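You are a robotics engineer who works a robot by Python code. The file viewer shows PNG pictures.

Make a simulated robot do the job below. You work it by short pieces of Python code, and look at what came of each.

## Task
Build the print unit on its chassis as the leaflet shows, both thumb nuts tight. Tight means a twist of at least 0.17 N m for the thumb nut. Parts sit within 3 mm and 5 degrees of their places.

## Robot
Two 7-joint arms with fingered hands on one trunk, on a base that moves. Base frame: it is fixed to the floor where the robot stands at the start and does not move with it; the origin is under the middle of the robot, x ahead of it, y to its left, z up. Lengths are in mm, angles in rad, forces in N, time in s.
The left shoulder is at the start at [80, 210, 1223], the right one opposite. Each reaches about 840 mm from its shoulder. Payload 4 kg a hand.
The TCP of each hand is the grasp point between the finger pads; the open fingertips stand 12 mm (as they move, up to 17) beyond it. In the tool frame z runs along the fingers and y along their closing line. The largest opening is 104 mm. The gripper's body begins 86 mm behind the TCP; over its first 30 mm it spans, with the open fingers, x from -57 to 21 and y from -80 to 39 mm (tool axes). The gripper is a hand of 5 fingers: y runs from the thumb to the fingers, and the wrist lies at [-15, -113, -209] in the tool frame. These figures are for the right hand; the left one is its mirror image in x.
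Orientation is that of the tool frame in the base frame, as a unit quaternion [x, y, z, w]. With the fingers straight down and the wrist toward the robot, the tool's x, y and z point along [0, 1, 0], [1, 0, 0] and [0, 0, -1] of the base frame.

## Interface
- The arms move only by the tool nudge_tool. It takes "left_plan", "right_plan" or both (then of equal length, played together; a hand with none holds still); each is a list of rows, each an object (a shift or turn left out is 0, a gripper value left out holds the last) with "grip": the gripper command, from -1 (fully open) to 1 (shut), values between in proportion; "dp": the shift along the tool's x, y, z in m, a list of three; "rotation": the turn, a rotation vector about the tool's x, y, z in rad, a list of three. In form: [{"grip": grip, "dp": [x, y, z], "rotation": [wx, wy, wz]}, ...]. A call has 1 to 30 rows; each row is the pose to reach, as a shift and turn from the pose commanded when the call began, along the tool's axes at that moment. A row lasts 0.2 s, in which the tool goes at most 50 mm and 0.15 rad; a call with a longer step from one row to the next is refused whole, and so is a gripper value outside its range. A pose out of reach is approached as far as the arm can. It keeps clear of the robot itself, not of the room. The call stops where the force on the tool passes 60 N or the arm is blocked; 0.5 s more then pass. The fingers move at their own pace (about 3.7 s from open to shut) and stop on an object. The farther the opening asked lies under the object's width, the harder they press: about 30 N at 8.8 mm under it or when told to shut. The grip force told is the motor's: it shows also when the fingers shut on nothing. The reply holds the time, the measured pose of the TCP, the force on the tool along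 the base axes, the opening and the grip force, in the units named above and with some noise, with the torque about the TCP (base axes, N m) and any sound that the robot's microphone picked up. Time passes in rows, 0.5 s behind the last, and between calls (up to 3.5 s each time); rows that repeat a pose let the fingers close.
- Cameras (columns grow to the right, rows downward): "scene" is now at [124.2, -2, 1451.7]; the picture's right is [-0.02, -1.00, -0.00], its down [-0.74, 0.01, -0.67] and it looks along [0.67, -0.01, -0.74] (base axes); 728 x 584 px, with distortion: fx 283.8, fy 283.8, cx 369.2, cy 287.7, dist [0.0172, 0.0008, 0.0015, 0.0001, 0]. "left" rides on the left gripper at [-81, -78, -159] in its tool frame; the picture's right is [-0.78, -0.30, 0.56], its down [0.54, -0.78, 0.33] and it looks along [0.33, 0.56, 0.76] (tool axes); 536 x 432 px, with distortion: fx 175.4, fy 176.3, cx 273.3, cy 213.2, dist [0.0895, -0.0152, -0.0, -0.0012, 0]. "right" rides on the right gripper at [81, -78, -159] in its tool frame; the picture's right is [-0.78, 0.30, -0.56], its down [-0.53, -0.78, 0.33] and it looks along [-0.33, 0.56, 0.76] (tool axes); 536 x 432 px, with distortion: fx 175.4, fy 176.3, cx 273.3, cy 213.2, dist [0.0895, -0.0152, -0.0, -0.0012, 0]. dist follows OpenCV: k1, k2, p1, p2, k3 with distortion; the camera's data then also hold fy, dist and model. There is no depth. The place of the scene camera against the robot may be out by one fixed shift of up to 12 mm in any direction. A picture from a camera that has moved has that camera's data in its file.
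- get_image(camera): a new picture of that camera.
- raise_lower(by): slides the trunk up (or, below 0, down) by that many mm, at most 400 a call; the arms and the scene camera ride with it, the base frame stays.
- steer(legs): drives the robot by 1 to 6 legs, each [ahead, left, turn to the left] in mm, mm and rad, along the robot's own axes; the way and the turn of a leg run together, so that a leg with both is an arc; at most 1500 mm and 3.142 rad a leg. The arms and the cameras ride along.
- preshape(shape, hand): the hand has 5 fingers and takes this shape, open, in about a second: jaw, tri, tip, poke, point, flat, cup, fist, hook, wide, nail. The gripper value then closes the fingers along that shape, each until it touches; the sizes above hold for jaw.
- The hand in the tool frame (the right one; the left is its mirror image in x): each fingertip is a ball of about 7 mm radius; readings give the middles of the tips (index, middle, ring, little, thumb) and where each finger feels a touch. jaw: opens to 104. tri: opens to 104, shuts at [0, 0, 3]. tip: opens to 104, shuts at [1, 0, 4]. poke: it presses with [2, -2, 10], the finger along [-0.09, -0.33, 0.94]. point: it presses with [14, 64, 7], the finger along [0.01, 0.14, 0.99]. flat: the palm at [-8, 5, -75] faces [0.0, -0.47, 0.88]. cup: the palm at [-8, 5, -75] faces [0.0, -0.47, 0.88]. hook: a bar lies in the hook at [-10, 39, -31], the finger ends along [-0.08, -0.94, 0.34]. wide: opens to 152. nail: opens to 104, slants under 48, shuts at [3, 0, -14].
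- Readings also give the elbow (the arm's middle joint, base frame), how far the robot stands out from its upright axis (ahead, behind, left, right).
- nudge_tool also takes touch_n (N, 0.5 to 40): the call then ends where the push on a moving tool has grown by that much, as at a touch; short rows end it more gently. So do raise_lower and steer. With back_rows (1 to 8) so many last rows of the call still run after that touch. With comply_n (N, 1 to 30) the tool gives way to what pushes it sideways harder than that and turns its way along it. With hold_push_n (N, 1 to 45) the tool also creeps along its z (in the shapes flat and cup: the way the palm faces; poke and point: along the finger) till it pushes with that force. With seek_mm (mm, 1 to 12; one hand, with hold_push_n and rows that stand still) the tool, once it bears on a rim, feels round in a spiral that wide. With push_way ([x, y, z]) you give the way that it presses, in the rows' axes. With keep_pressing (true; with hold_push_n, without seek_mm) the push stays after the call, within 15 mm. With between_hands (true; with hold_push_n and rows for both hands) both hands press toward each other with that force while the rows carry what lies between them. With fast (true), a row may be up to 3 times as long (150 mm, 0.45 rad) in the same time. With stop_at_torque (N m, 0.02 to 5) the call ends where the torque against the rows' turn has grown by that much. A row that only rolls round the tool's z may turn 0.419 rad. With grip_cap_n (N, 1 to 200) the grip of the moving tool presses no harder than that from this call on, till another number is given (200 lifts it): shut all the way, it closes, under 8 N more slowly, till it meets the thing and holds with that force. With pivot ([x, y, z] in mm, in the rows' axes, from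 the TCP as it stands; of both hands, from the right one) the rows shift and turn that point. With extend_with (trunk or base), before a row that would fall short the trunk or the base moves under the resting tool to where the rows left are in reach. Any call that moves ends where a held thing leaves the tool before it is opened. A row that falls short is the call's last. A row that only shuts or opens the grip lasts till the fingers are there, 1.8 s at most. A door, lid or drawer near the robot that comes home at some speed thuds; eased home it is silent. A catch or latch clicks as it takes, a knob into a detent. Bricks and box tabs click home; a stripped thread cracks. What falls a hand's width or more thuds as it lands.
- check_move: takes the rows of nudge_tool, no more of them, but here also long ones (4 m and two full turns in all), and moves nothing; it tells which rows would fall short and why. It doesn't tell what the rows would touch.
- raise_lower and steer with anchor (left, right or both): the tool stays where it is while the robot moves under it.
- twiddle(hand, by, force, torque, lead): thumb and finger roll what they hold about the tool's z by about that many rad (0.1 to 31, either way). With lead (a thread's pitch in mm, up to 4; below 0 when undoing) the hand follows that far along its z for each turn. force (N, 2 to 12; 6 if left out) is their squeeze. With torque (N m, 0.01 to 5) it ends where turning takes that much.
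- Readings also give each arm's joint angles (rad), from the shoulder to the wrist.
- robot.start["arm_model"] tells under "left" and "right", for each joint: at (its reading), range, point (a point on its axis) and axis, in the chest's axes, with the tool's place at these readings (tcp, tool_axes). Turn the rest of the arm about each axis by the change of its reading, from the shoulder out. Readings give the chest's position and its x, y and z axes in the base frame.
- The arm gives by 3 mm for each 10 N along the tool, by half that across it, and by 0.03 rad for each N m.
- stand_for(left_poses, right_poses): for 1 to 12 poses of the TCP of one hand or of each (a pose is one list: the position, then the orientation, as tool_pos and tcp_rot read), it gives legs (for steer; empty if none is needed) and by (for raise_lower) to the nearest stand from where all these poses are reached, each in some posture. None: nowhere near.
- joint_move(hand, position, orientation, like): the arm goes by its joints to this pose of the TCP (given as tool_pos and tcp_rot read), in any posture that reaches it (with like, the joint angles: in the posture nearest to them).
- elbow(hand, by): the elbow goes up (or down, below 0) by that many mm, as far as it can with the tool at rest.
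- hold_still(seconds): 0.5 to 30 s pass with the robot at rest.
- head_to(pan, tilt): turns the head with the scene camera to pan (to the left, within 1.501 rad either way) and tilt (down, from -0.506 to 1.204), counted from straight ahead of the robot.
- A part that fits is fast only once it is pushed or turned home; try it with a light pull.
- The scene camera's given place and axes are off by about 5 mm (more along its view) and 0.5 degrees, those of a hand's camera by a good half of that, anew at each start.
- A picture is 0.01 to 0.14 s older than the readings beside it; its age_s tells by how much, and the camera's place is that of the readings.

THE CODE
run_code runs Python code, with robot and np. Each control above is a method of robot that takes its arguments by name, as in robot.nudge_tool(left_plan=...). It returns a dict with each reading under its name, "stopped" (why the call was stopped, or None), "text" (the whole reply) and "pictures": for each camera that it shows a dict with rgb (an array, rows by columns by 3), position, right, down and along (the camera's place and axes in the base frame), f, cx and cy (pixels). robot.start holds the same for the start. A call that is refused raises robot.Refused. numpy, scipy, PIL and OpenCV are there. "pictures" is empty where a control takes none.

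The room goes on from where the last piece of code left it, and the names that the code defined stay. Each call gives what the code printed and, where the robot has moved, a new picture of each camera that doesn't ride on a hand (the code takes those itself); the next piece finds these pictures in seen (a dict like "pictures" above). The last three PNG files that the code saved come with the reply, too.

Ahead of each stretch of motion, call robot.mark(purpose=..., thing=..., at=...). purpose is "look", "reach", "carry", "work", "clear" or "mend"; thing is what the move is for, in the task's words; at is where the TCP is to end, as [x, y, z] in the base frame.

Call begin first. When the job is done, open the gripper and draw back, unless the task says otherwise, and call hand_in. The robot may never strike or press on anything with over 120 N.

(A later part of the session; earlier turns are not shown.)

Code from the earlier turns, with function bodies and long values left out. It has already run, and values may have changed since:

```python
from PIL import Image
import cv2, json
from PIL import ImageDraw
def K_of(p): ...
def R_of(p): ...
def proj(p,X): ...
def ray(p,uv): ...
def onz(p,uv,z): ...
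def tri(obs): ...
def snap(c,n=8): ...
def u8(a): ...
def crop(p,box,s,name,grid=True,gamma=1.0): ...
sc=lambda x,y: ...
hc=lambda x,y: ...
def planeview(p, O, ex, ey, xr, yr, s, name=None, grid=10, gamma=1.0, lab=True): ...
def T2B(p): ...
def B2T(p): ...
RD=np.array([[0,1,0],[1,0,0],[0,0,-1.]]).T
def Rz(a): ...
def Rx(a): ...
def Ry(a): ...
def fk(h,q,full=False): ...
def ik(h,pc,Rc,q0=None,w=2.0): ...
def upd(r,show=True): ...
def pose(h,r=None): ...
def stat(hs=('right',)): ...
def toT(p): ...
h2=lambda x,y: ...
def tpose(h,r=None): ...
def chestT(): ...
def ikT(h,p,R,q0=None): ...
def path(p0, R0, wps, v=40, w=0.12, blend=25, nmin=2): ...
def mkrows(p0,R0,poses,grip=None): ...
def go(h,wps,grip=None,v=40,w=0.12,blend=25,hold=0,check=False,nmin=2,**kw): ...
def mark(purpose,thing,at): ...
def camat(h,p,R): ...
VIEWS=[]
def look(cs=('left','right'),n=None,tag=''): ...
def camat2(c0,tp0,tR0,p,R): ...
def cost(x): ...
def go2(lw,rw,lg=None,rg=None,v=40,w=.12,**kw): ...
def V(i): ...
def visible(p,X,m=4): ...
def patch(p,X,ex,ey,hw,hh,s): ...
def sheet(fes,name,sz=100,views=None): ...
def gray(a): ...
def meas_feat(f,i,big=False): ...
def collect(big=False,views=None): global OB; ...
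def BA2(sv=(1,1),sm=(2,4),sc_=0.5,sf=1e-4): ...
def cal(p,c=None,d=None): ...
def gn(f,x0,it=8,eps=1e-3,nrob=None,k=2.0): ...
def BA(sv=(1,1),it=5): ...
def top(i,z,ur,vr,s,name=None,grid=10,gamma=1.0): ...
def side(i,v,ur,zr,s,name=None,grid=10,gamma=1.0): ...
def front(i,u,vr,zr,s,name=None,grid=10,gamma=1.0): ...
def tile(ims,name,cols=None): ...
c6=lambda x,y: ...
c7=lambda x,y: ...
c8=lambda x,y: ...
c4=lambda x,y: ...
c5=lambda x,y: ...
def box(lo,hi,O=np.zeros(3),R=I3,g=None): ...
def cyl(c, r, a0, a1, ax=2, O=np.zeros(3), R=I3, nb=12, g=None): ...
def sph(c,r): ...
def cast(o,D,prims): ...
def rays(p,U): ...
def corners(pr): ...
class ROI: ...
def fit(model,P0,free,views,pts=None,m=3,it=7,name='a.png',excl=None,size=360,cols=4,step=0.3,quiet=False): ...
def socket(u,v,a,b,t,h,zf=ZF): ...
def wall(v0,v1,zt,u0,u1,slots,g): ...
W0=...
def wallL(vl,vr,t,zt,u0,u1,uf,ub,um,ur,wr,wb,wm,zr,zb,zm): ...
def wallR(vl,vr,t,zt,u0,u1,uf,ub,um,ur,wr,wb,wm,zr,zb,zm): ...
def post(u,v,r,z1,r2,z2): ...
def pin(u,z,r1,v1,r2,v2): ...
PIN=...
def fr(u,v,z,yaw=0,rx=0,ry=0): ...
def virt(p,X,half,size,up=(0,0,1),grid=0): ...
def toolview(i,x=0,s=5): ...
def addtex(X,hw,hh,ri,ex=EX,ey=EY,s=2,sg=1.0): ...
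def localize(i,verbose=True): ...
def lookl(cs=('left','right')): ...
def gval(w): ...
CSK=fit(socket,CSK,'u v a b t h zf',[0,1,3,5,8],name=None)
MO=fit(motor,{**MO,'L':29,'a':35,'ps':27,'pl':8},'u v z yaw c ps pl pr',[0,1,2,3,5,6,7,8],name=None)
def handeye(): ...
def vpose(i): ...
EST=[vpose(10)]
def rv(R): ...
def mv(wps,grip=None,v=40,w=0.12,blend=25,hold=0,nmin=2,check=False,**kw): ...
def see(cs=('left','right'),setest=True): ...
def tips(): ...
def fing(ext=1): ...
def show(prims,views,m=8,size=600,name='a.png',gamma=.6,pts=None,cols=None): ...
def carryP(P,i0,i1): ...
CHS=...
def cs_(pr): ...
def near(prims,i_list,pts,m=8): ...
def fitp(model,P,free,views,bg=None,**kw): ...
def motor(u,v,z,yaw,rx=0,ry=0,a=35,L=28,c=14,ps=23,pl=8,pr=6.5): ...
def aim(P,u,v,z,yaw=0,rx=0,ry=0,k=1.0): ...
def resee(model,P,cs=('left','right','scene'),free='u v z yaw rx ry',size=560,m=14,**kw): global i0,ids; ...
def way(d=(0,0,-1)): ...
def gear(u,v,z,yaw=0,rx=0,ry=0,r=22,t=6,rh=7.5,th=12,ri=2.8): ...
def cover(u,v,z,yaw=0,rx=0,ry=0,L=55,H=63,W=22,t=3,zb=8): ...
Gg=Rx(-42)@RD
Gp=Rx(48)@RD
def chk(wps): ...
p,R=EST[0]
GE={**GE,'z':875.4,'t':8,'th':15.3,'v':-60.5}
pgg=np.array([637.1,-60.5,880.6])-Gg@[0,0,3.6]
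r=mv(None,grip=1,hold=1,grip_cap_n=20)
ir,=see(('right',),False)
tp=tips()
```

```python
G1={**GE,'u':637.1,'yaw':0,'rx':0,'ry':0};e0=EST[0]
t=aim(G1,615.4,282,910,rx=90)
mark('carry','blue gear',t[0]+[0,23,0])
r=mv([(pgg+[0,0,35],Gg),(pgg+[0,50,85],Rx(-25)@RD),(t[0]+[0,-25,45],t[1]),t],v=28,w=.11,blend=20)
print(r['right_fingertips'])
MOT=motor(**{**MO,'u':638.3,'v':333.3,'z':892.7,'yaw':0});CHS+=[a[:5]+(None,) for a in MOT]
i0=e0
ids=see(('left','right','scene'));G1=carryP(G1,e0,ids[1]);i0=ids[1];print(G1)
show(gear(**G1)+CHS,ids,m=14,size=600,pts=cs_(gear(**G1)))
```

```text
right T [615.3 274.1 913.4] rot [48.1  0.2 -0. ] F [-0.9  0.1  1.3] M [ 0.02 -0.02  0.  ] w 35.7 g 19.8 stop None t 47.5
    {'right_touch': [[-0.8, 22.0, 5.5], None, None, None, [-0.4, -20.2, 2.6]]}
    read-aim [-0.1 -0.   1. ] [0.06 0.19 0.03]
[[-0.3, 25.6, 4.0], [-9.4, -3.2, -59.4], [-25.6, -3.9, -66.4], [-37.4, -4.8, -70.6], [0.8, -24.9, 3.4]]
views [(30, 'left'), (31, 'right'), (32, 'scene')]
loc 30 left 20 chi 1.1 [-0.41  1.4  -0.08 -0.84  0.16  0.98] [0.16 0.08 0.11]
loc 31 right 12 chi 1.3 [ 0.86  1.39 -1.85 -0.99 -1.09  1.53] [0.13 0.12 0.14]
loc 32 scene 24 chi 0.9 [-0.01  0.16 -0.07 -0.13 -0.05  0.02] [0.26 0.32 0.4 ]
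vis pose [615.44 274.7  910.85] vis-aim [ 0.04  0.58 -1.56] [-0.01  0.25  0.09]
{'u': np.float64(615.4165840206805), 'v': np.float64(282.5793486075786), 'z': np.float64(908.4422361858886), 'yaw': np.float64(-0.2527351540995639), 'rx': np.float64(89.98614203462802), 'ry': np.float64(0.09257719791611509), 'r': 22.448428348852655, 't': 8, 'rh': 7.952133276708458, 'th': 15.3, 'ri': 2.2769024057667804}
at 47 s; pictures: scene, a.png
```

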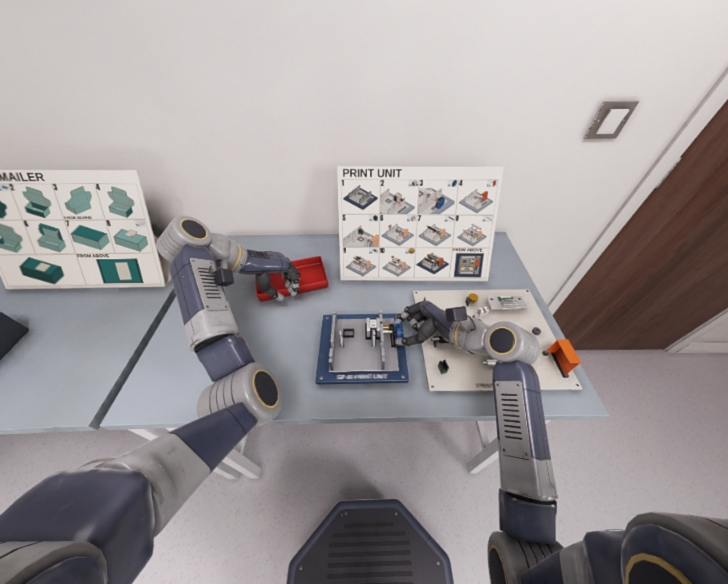

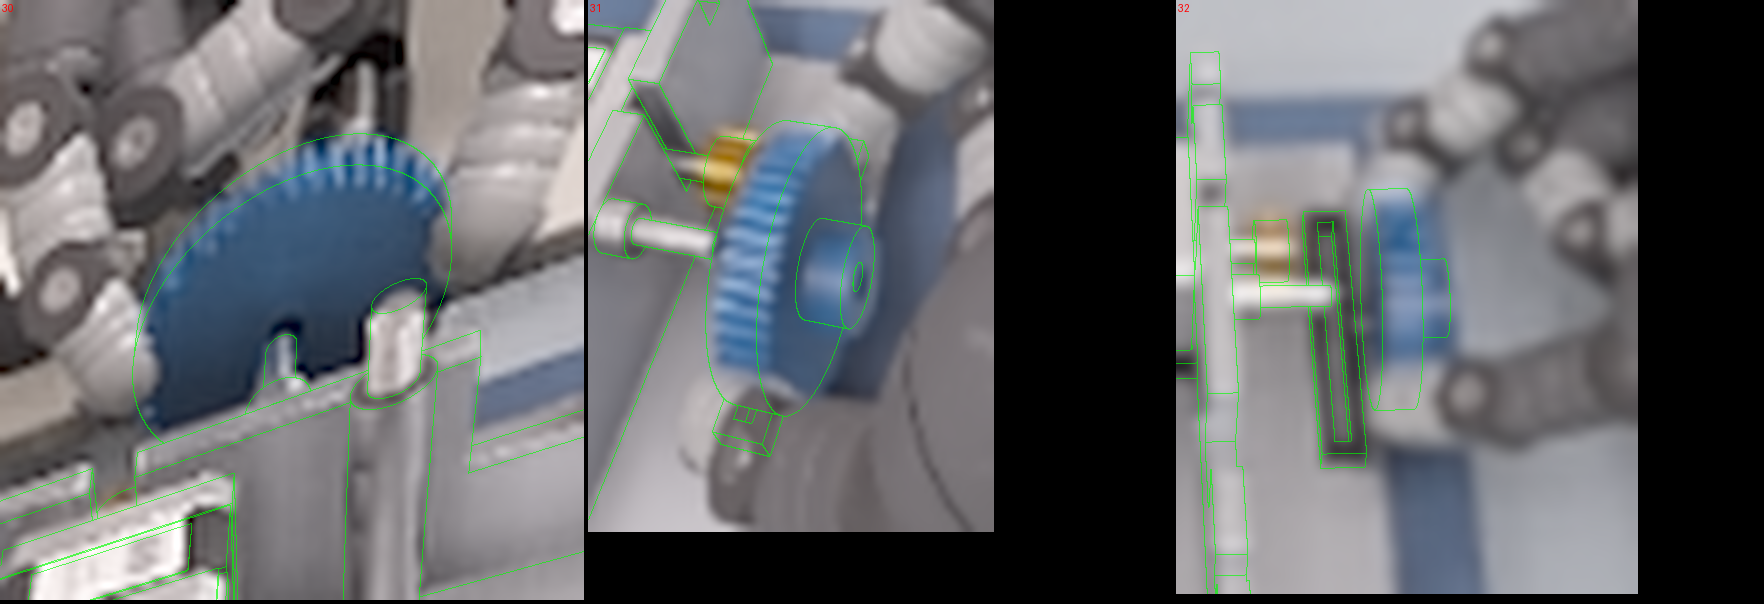

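```python
def gear(u,v,z,yaw=0,rx=0,ry=0,r=22,t=6,rh=7.5,th=12,ri=2.8):
    O,R=fr(u,v,z,yaw,rx,ry)
    return [cyl([0,0],r,0,t,2,O,R,24),cyl([0,0],rh,t,th,2,O,R,12),cyl([0,0],ri,-.02,th+.02,2,O,R,1)]
p,R=EST[0];body=[box([-40,-60,-130],[20,45,-48],p,R),sph(p+R@[0,-26,-50],22)]
G2=fitp(gear,{**G1,'v':281,'u':616,'r':21.8,'ri':2.7},'u v z rx ry r t th rh',ids,excl=fing()+body,m=2,size=600,it=12)
PIN2=fit(lambda **k:pin(**k)+wallR(**W0)+gear(**G2),PIN,'u z',[31],pts=cs_(pin(**PIN)),name=None,m=2)
PIN3=fit(lambda **k:pin(**k)+wallR(**W0),PIN,'u z r1 v1 r2',[5,6,8,31,32],pts=cs_(pin(**{**PIN,'v2':295})),name='b.png',m=2,excl=lambda i:socket(**CSK) if i in (3,4,6) else None)
```

```text
rms 14.9 u=615.09(0.12) v=280.62(0.19) z=909.97(0.25) rx=91.46(0.27) ry=-1.38(0.36) r=22.40(0.21) t=8.24(0.25) th=12.07(0.88) rh=7.39(0.85)
rms 8.9 u=615.59(0.12) z=909.87(0.10)
rms 11.2 u=615.46(0.04) z=910.24(0.10) r1=4.08(0.09) v1=305.59(0.07) r2=2.26(0.06)
at 47 s; pictures: a.png, b.png
```

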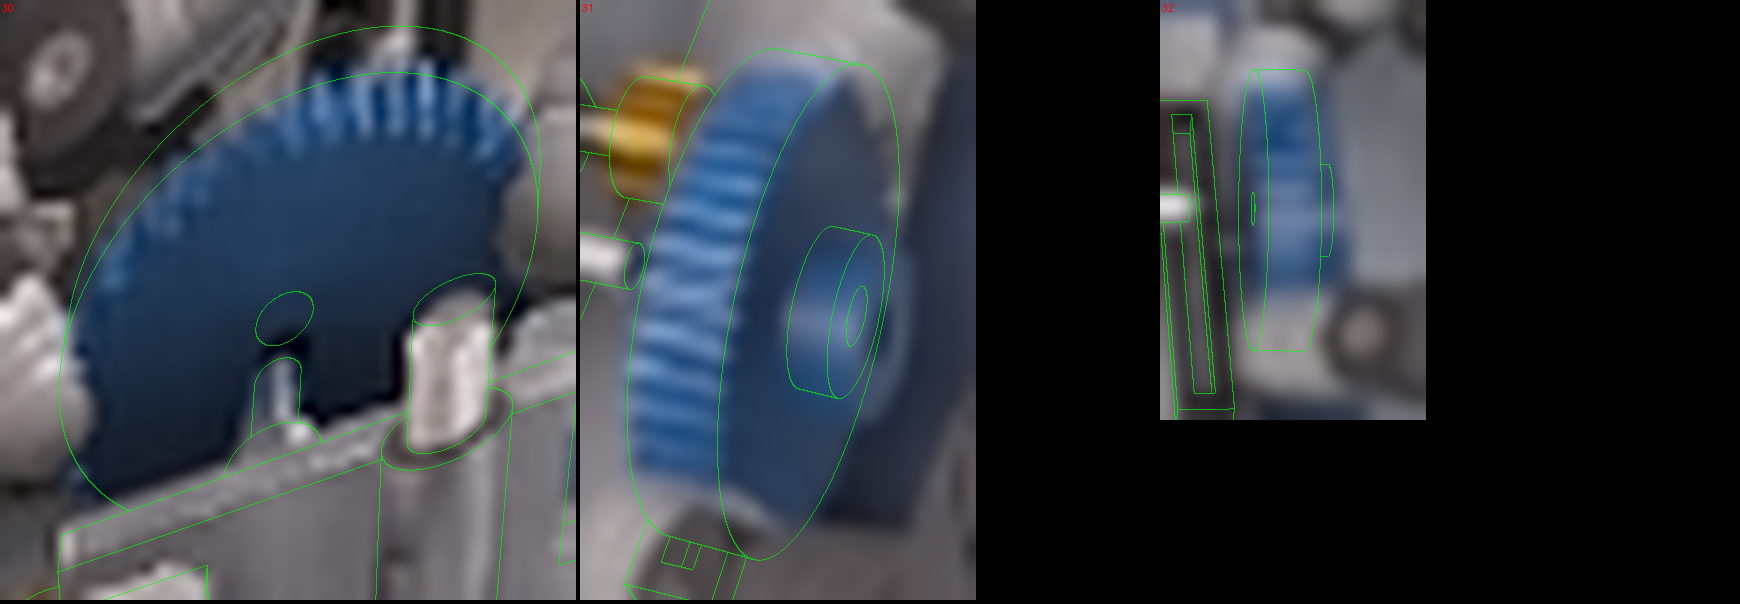

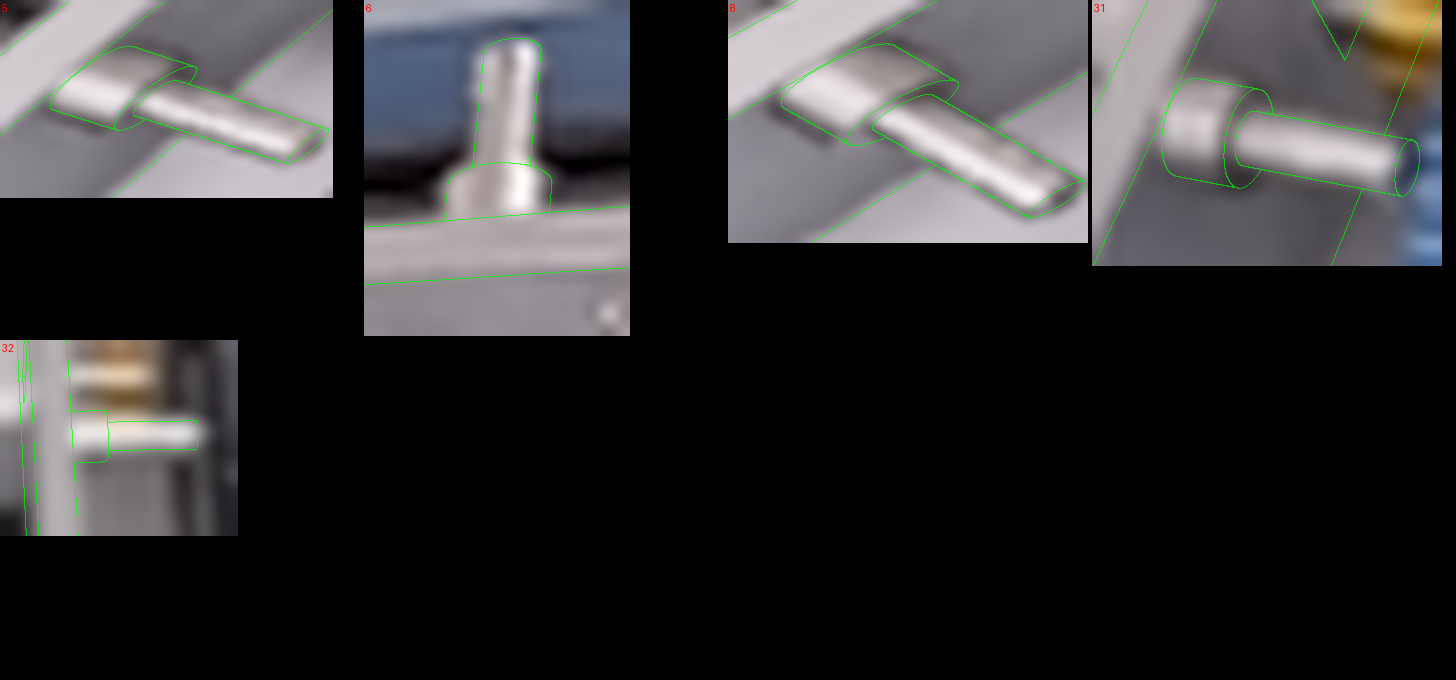

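```python
def enh(i,X,half,s,prims=None,lo=None,hi=None,ch=None):
    p=V(i);c=proj(p,np.array(X,float));x0,y0=np.round(c-half).astype(int)
    M=np.array([[s,0,-s*x0],[0,s,-s*y0]],float);n=int(2*half*s)
    a=cv2.warpAffine(np.asarray(p['rgb'],np.float32),M,(n,n),flags=cv2.INTER_LANCZOS4)
    if ch is not None: a=np.repeat(ch(a)[...,None],3,-1)
    lo=np.percentile(a,1) if lo is None else lo;hi=np.percentile(a,99) if hi is None else hi
    a=np.clip((a-lo)/(hi-lo),0,1)**.8*255
    if prims:
        yy,xx=np.mgrid[0:n,0:n];ids_=cast(p['position'],rays(p,np.stack([xx.ravel()/s+x0,yy.ravel()/s+y0],-1)),prims)[0].reshape(n,n)
        cy=[1+(k if pr[5] is None else pr[5]) for k,pr in enumerate(prims) if pr[0]=='c']
        ids_=np.where(np.isin(ids_//40,cy),ids_//40*40+(ids_%40>0),ids_)
        e=np.zeros((n,n),bool);e[1:]|=ids_[1:]!=ids_[:-1];e[:,1:]|=ids_[:,1:]!=ids_[:,:-1];a[e]=.4*a[e]+.6*np.array([0,255,0])
    im=Image.fromarray(u8(a));d=ImageDraw.Draw(im)
    for x in range(x0,x0+2*half):
        if x%5==0: d.line([((x-x0)*s,0),((x-x0)*s,8)],fill=(255,0,0));d.text(((x-x0)*s+2,8),str(x),fill=(255,0,0))
    for y in range(y0,y0+2*half):
        if y%5==0: d.line([(0,(y-y0)*s),(8,(y-y0)*s)],fill=(255,0,0));d.text((10,(y-y0)*s-5),str(y),fill=(255,0,0))
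    return im
G3={**G1,'u':615.2,'v':280.8,'z':907.3,'r':22.3,'ri':2.7,'th':15,'rx':90,'ry':0}
c=[615,275,908]
tile([enh(30,c,28,10,None,0,130),enh(31,c,28,10,None,10,130),enh(32,c,14,20,None,0,160),enh(30,c,28,10,gear(**G3),0,130),enh(31,c,28,10,gear(**G3),10,130),enh(32,c,14,20,gear(**G3),0,160)],'a.png',3)
```

```text
at 47 s; pictures: a.png
```

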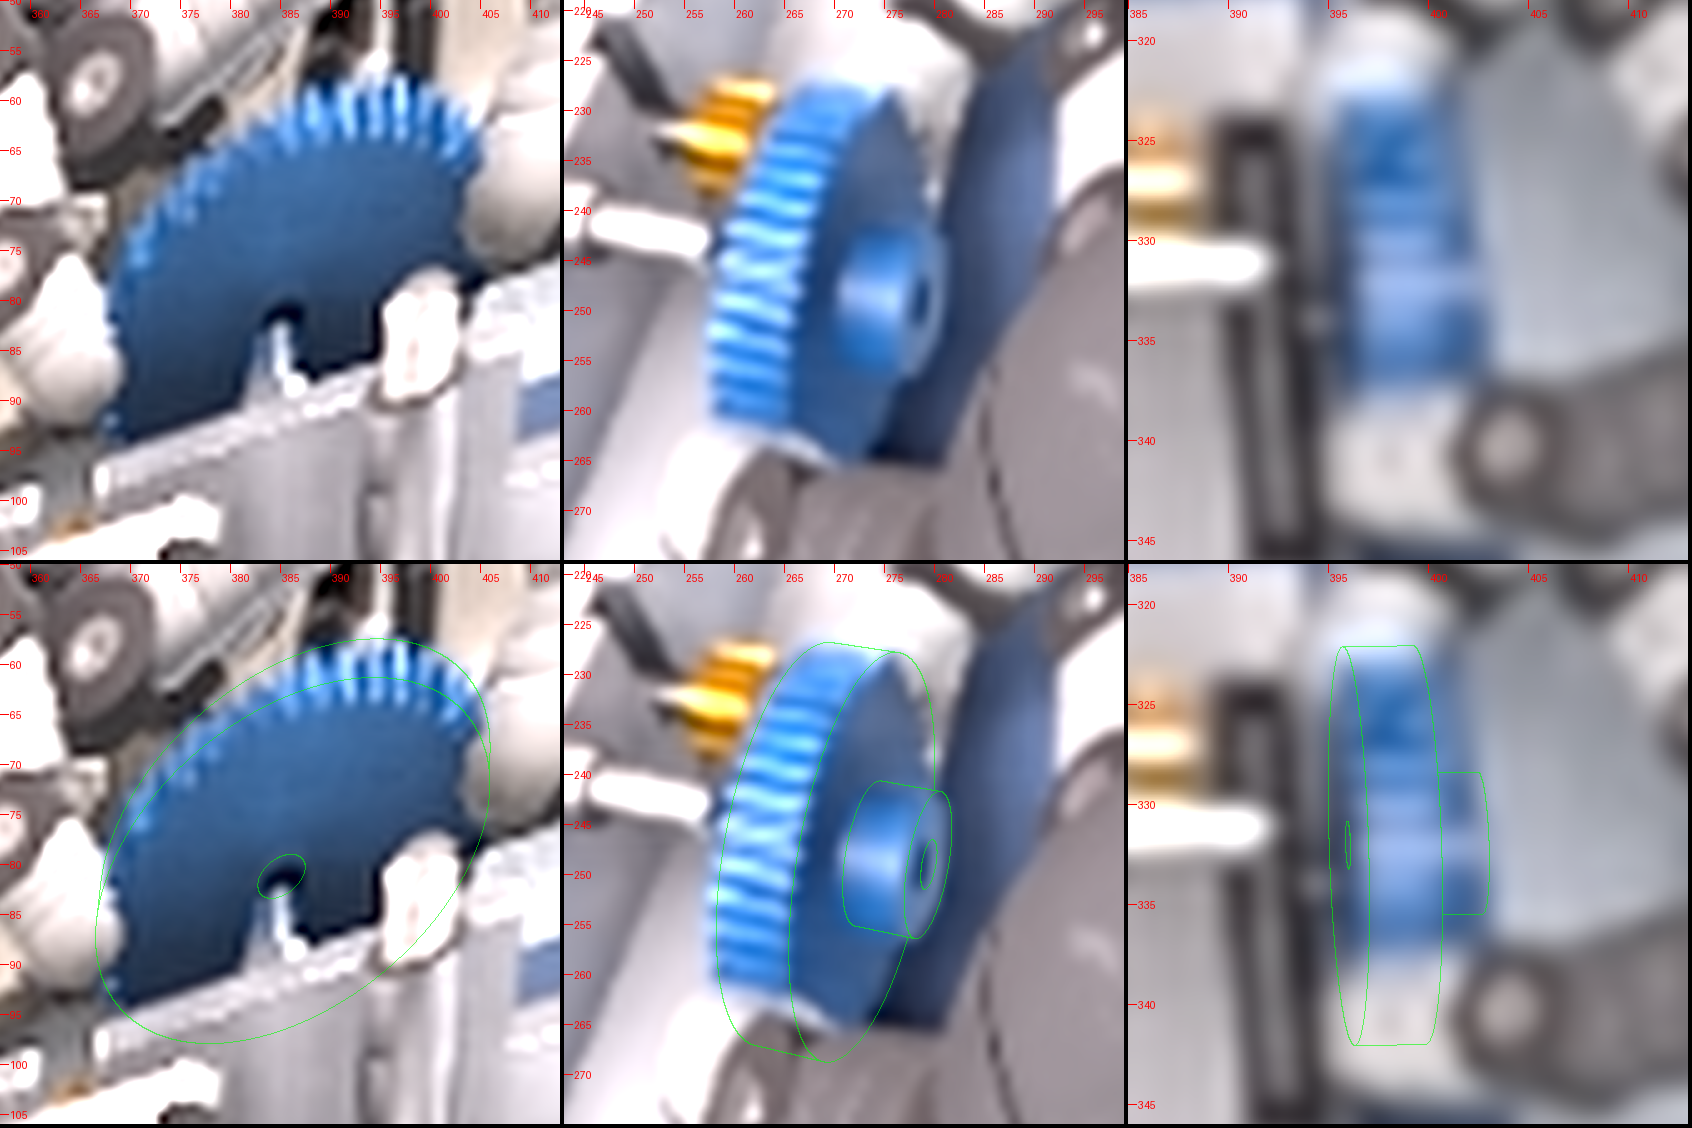

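```python
def f(x): return np.r_[proj(V(30),x)-[384.9,82.3],proj(V(31),x-[0,15,0])-[278.5,249]]
x,sd,rr=gn(f,[615,281,907]);print(x,rr)
G3={**G3,'u':x[0],'v':x[1],'z':x[2]}
# colour-only fit as a second opinion
def chroma(i,fn):
    q=dict(VIEWS[i]);a=np.asarray(q['rgb'],float);q['rgb']=np.repeat(fn(a)[...,None],3,-1);q['id']=len(VIEWS);q['tag']='chroma';VIEWS.append(q);return q['id']
G4=fitp(gear,G3,'u v z rx ry',[30,31],excl=fing()+body,m=1,name=None,it=8)
tile([enh(30,c,28,10,gear(**G3),0,130),enh(31,c,28,10,gear(**G3),10,180),enh(32,c,14,20,gear(**G3),0,160),enh(30,c,28,10,gear(**G4),0,130),enh(31,c,28,10,gear(**G4),10,180),enh(32,c,14,20,gear(**G4),0,160)],'a.png',3)
```

```text
[615.304 282.001 906.559] [ 0.013  0.005  0.004 -0.01 ]
rms 14.0 u=616.44(0.14) v=281.26(0.26) z=906.37(0.20) rx=89.79(0.73) ry=-0.76(0.47)
at 47 s; pictures: a.png
```

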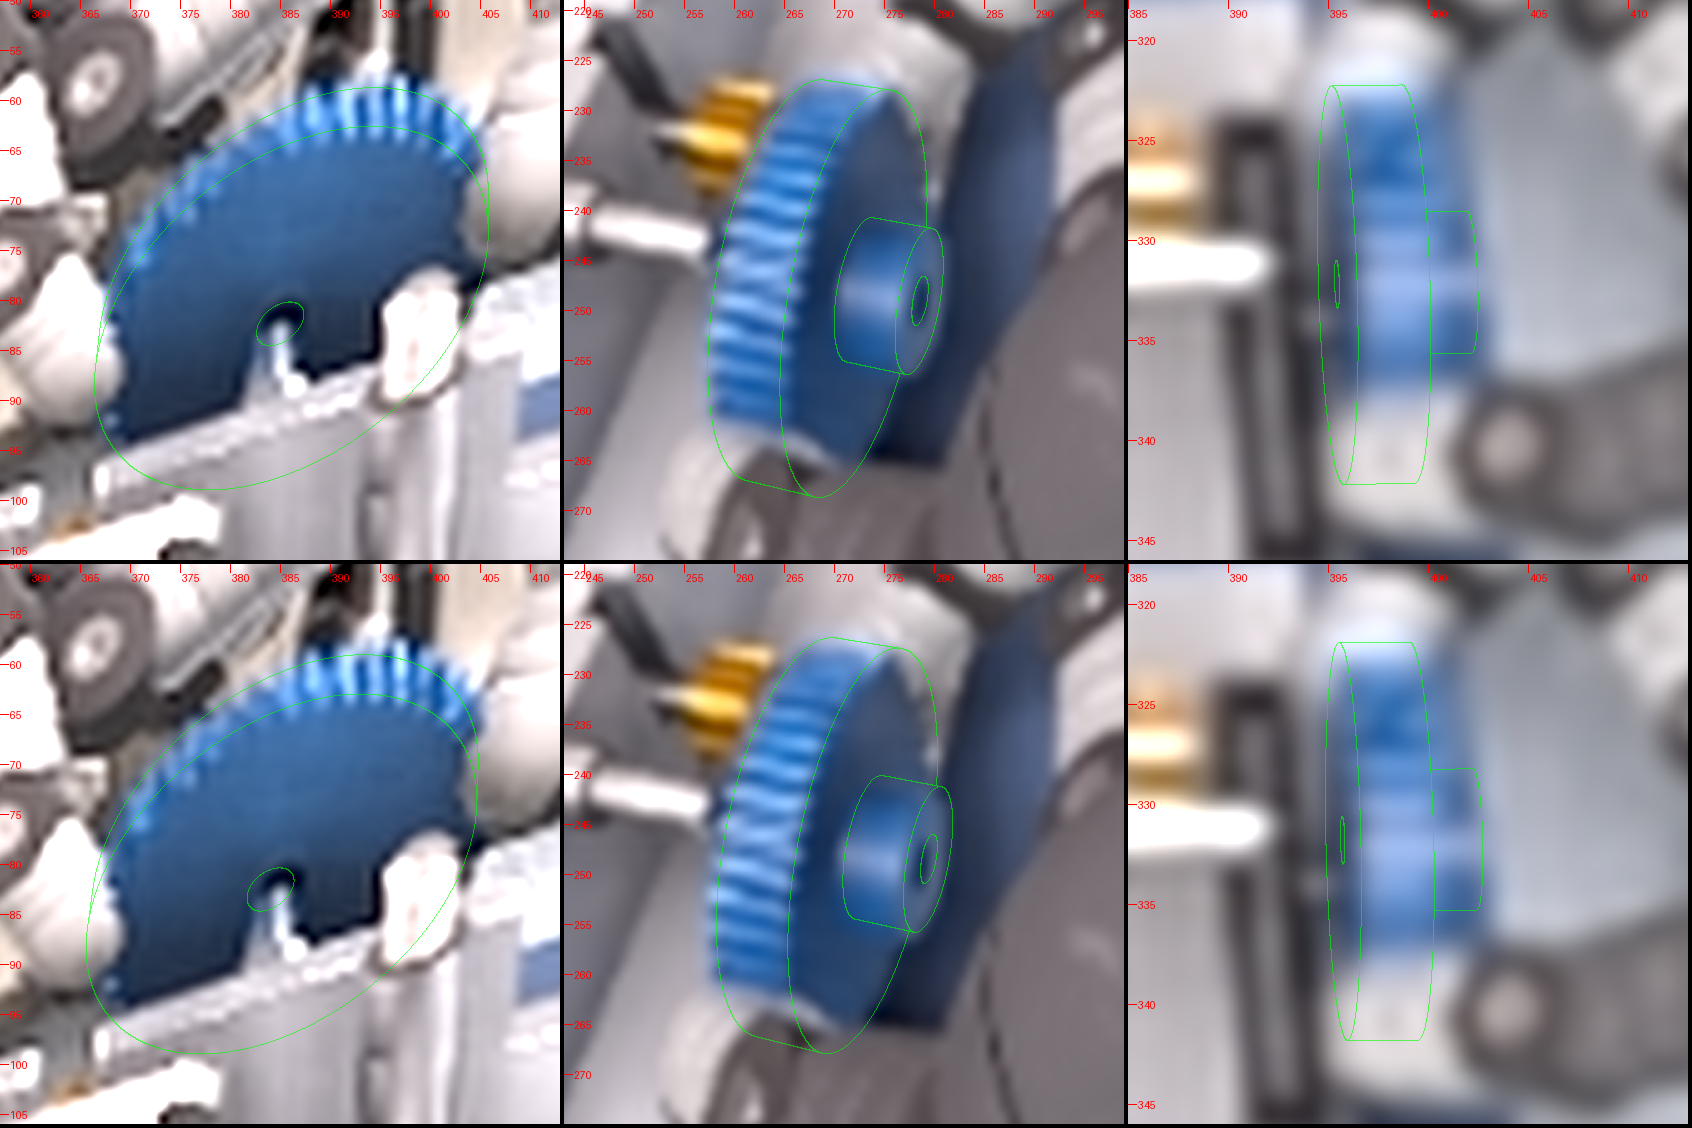

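```python
G3={**G3,'v':281.5,'z':906.4,'rx':90.7}
t0_=aim(G3,615.45,286.5,910.1,rx=90);t=aim(G3,615.45,307,910.1,rx=90)
mark('work','blue gear',t[0])
r=mv([t0_,t],v=2,blend=1.5,touch_n=5)
ids=see(('left','right','scene'));G1=carryP(G3,i0,ids[1]);print({k:round(G1[k],2) for k in 'u v z rx ry'.split()})
c=[615,G1['v']-5,910]
tile([enh(i,c,h,560//(2*h),pr,0,170) for pr in (None,gear(**G1)+pin(**PIN)) for i,h in zip(ids,(28,28,14))],'a.png',3)
```

```text
right T [615.4 298.5 915.4] rot [47.5  0.1  0.1] F [ 1.1 -0.3 -1.1] M [-0.01 -0.02 -0.03] w 35.3 g 19.7 stop None t 50.8
    {'right_touch': [[-1.0, 22.3, 4.7], None, None, None, [-1.0, -20.1, 2.6]]}
    read-aim [-0.1 -1.8  0.8] [ 0.17  0.03 -0.02]
views [(33, 'left'), (34, 'right'), (35, 'scene')]
loc 33 left 21 chi 2.1 [-0.36  1.57 -0.16 -0.91  0.08  0.9 ] [0.16 0.08 0.11]
loc 34 right 11 chi 1.4 [ 0.41  0.03 -0.39 -0.63 -0.79  0.35] [0.13 0.12 0.14]
loc 35 scene 23 chi 0.9 [ 0.01  0.04 -0.01 -0.08 -0.07  0.15] [0.27 0.32 0.4 ]
vis pose [615.48 299.55 914.67] vis-aim [-0.08 -0.71  0.03] [ 0.13  0.05 -0.07]
{'u': np.float64(615.37), 'v': np.float64(306.3), 'z': np.float64(910.15), 'rx': np.float64(90.13), 'ry': np.float64(-0.07)}
at 51 s; pictures: scene, a.png
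```

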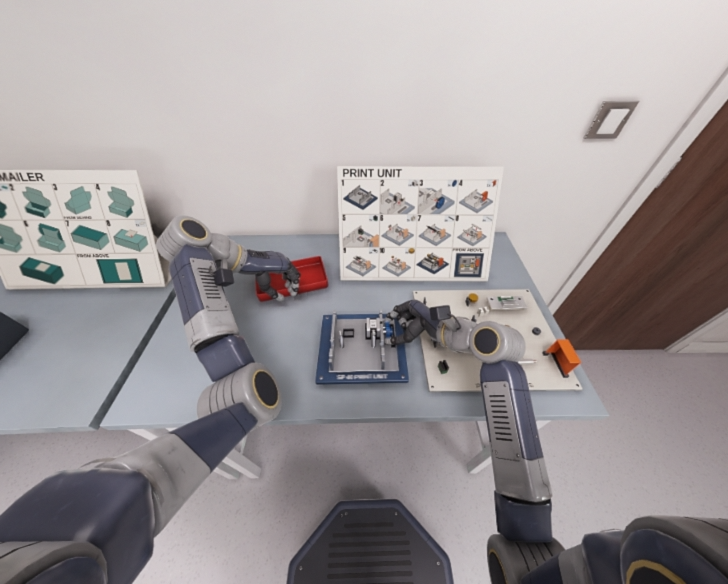

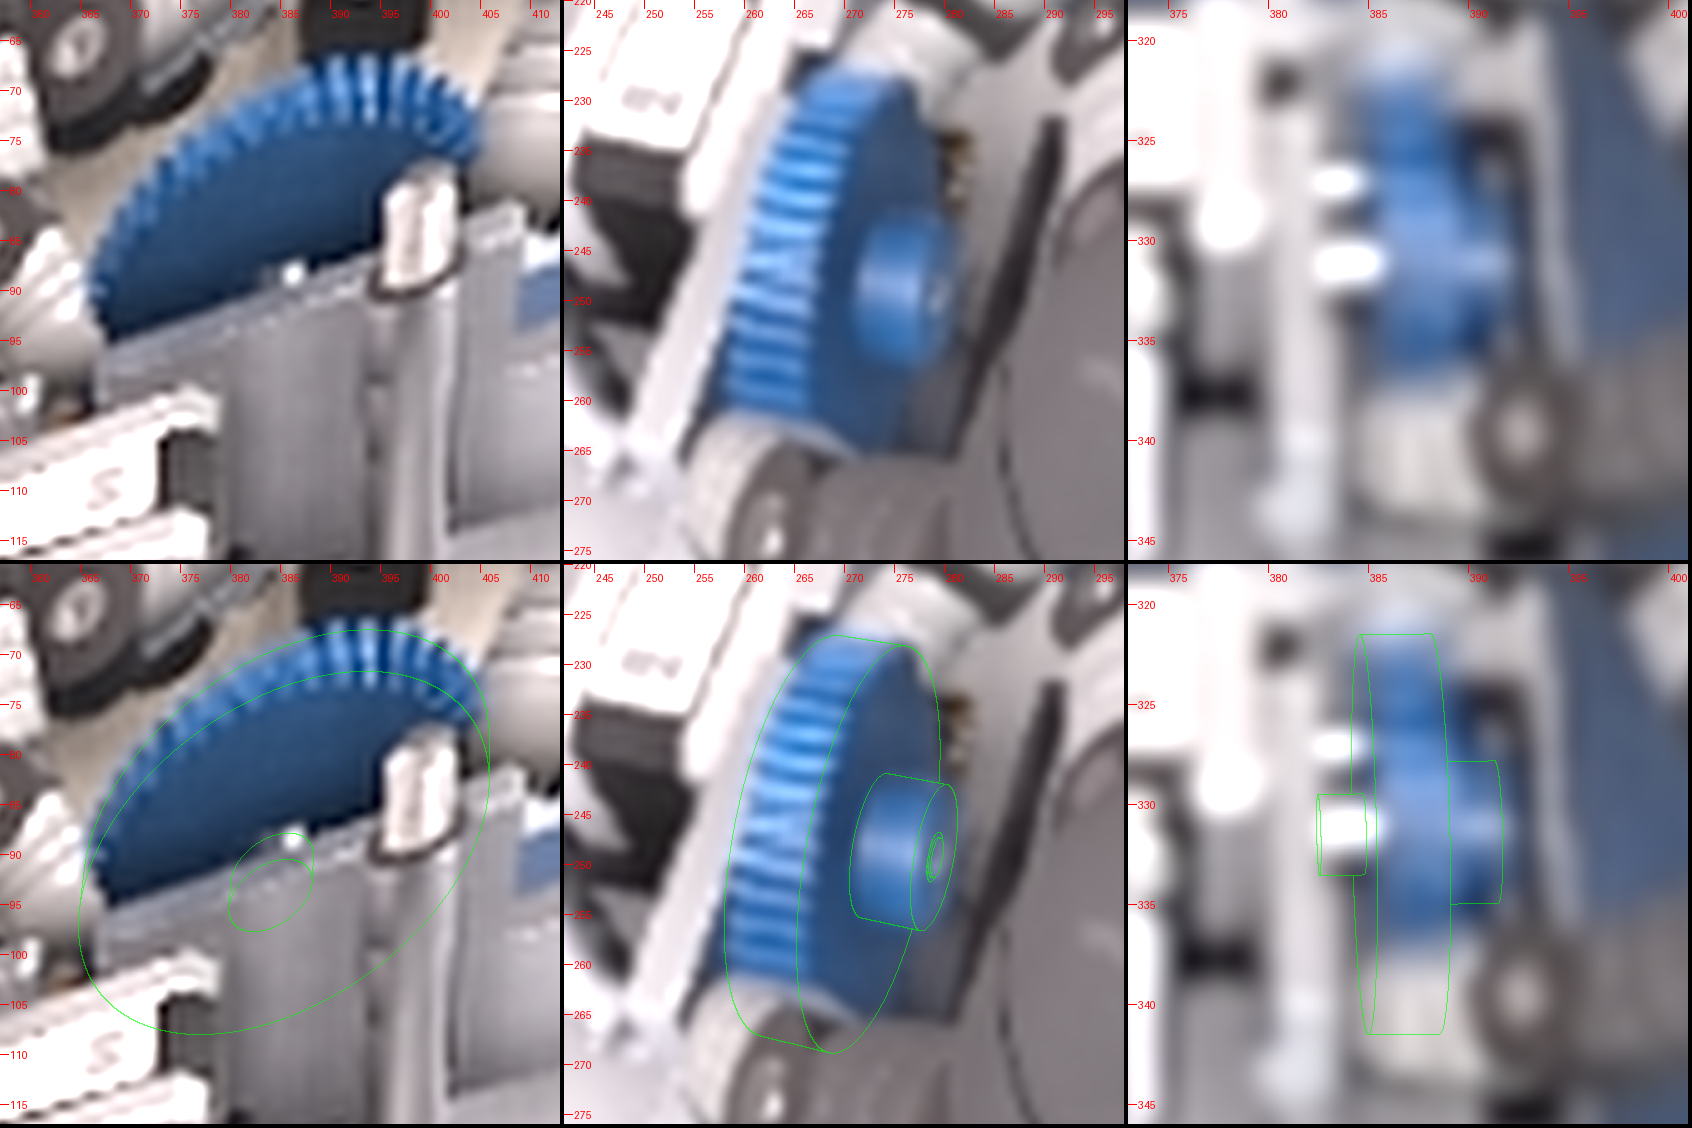

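```python
p,R=EST[0]
r=mv([(p+[0,4,0],R)],v=1,touch_n=8)
ids=see(('right',));G1=carryP(G3,i0,ids[0]);print({k:round(G1[k],2) for k in 'u v z rx ry'.split()})
stand=[box([521,-80,868],[581,-70.5,876],g=25),box([573,-80,868],[582,-51,881],g=26)]
CO=fitp(cover,dict(u=551,v=-75.3,z=868,yaw=0,rx=0,ry=0,L=55,H=61,W=22,t=3,zb=8),'u v yaw rx L H W t',[0,2,5,17,27,28],bg=stand,it=10,size=450,cols=3,m=2)
```

```text
right T [615.5 300.8 915.5] rot [47.6 -0.  -0.2] F [ 0.4 -4.7 -1.4] M [ 0.04  0.01 -0.04] w 34.9 g 20.5 stop None t 52.1
    {'right_touch': [[-0.7, 21.8, 4.8], None, None, None, [-2.3, -19.5, 2.4]]}
    read-aim [-0.  -2.8  0.8] [ 0.14  0.02 -0.2 ]
views [(36, 'right')]
loc 36 right 11 chi 1.1 [ 1.52 -0.21  0.57 -0.68 -0.89 -1.05] [0.13 0.12 0.14]
vis pose [615.59 300.44 915.2 ] vis-aim [ 0.11 -3.11  0.53] [-0.01 -0.   -0.25]
{'u': np.float64(615.51), 'v': np.float64(307.19), 'z': np.float64(910.68), 'rx': np.float64(90.12), 'ry': np.float64(-0.32)}
rms 14.2 u=551.28(0.03) v=-75.53(0.11) yaw=-0.01(0.10) rx=1.02(0.12) L=53.88(0.06) H=61.10(0.05) W=21.91(0.13) t=1.96(0.05)
at 52 s; pictures: scene, a.png
```

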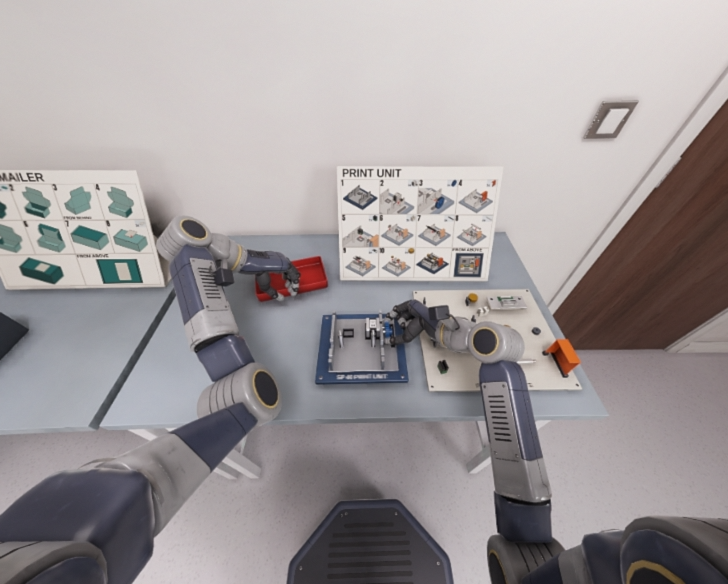

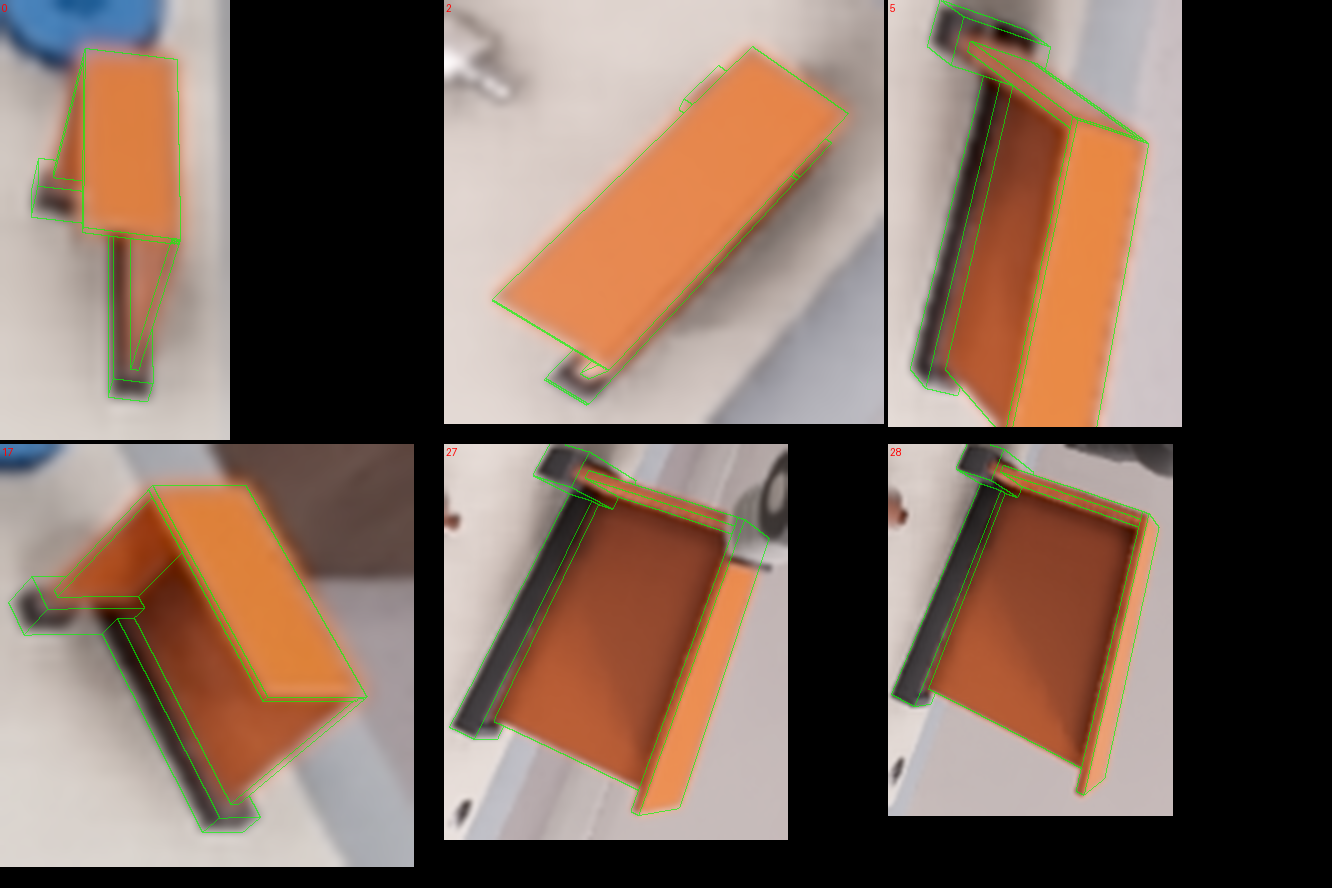

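```python
r=mv(None,hold=3,hold_push_n=10,push_way=way((0,1,0)))
```

```text
right T [615.9 301.2 916.1] rot [47.4 -0.4 -0.3] F [ -0.5 -10.3  -0.8] M [-0.06  0.01 -0.07] w 34.6 g 19.7 stop None t 53.1
    {'left_mean force': [-0.13, -0.03, -0.27], 'right_mean force': [-1.71, -7.66, -0.67], 'right_touch': [[-1.5, 21.9, 4.4], None, None, None, [-2.5, -20.1, 3.4]]}
    read-aim [0.3 0.7 0.9] [-0.01 -0.26 -0.16]
at 53 s; pictures: scene
```

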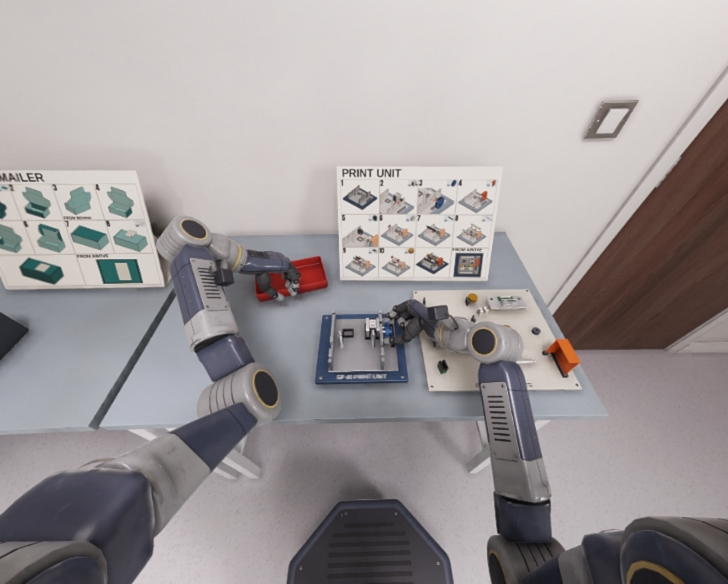

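```python
def still(s=0.5):
    r=upd(robot.hold_still(seconds=s),False);r.pop("right joints allow a turn about the tool's z of",None);stat();return r
r=still()
```

```text
right T [615.9 301.2 916.1] rot [47.4 -0.4 -0.3] F [ -0.7 -10.7  -0.9] M [-0.05 -0.02 -0.04] w 35.1 g 19.9 stop None t 53.6
    {'left_mean force': [-0.23, -0.16, 0.36], 'right_mean force': [-1.89, -9.36, -0.57], 'right_touch': [[-0.7, 21.5, 5.1], None, None, None, [-1.4, -21.1, 3.3]]}
at 54 s; pictures: scene
```

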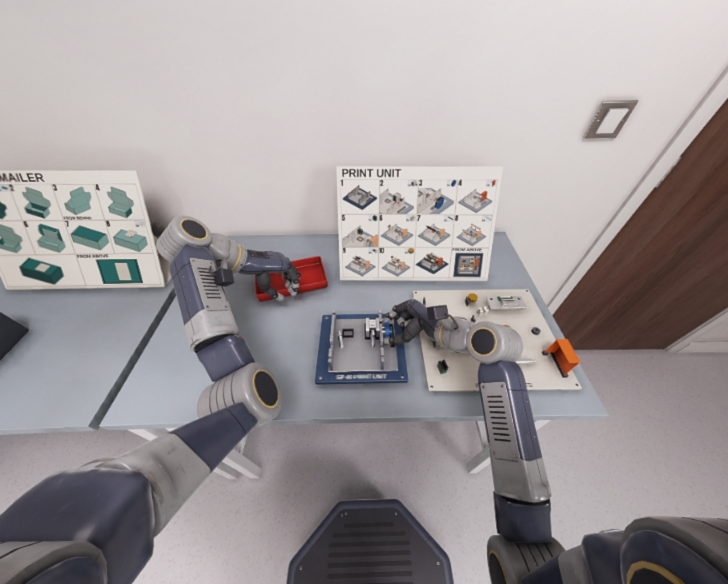

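```python
p,R=EST[0];EST[0]=(p+[0,5,0],R)
Gc=Ry(4)@RD
pgc=np.array([551.3,-66.5,926.0])-Gc@[0,-32,3]+Gc@[0,-32,0]*[1,1,0]
print(pgc,[pgc+Gc@a for a in ([0,-32,3],[8,31,4.2])])
assert chk([(p+[0,-30,40],R),([570,50,1000],Gc),(pgc+[0,0,35],Gc),(pgc,Gc),(pgc+[0,0,85],Gc),([625,297,1010],Gc)])
mark('clear','blue gear',p+[0,-30,40])
r=mv([(p+[0,0.3,0],R)],grip=[0.9,gval(58),gval(58)],nmin=2,hold=1)
assert r['right_width']>52
mark('reach','orange cover',pgc)
r=mv([(p+[0,-30,40],R),([570,50,995],Gc),(pgc+[0,0,30],Gc)],grip=-1,v=36)
r=upd(robot.preshape(shape='tri',hand='right'));print(r['right_fingertips'])
ids=see(('left','right','scene'))
GEAR={**G3,'u':615.45,'v':305.7,'z':910.1,'rx':90,'ry':0};c=[615,300,910]
tile([enh(ids[0],c,28,10,gear(**GEAR),0,200),enh(ids[2],c,14,20,gear(**GEAR),0,200),enh(ids[1],[551,-66,905],56,5,cover(**CO),0,230)],'a.png',3)
```

```text
[551.509 -66.5   926.76 ] [array([519.378, -66.5  , 926.   ]), array([582.141, -58.5  , 920.408])]
every row is in reach
right T [615.9 301.6 916.1] rot [47.5 -0.1 -0.1] F [-1.2 -3.  -0.6] M [-0.04  0.03 -0.1 ] w 51.7 g 0.1 stop None t 54.7
    {'right_touch': [[1.3, 36.8, 11.9], None, None, None, None]}
    read-aim [0.  0.1 0. ] [0.06 0.16 0.25]
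Traceback (most recent call last):
  File "code45", line 9, in <module>
    assert r['right_width']>52
           ^^^^^^^^^^^^^^^^^^^
AssertionError
at 55 s; pictures: scene
```

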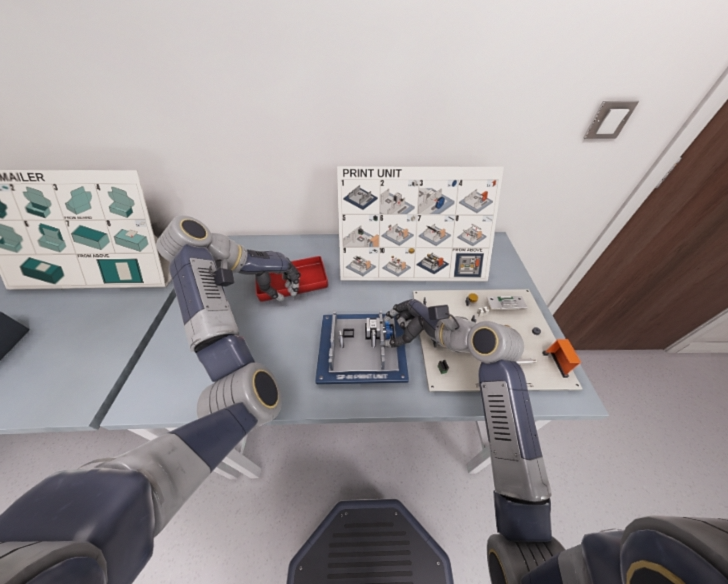

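```python
mark('reach','orange cover',pgc)
r=mv([(p+[0,-30,40],R),([570,50,995],Gc),(pgc+[0,0,30],Gc)],grip=lambda q:gval(58) if q[1]>285 else -1,v=36)
r=upd(robot.preshape(shape='tri',hand='right'));print(r['right_fingertips'])
ids=see(('left','right','scene'))
GEAR={**G3,'u':615.45,'v':305.7,'z':910.1,'rx':90,'ry':0};c=[615,300,910]
tile([enh(ids[0],c,28,10,gear(**GEAR),0,200),enh(ids[2],c,14,20,gear(**GEAR),0,200),enh(ids[1],[551,-66,905],56,5,cover(**CO),0,230)],'a.png',3)
```

```text
right T [554.1 -64.2 957. ] rot [0.1 4.2 0.5] F [ 0.5 -0.1  0. ] M [-0.01 -0.01  0.02] w 102.1 g 0.1 stop None t 58.4
    read-aim [2.6 2.3 0.2] [0.07 0.15 0.46]
right T [553.9 -64.  956.9] rot [0.1 4.2 0.5] F [-0.7  0.1 -0.1] M [ 0.02 -0.02  0.  ] w 99.8 g 0.0 stop None t 59.3
[[8.6, 57.7, 2.2], [-8.8, 53.9, 4.4], [-24.5, -7.0, -54.6], [-36.4, -9.7, -61.0], [0.2, -58.8, 1.7]]
views [(37, 'left'), (38, 'right'), (39, 'scene')]
loc 37 left 20 chi 1.4 [-1.3  -0.25  0.91 -0.39  1.36  0.91] [0.16 0.09 0.12]
loc 38 right 4 chi 0.3 [-0.41 -0.21  0.06  0.1   0.09 -0.24] [0.4  0.31 0.34]
loc 39 scene 23 chi 1.0 [ 0.14  0.33 -0.03 -0.19  0.07 -0.25] [0.28 0.35 0.4 ]
vis pose [553.   -65.42 956.17] vis-aim [ 1.49  1.08 -0.59] [0.11 0.16 0.46]
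at 59 s; pictures: scene, a.png
```

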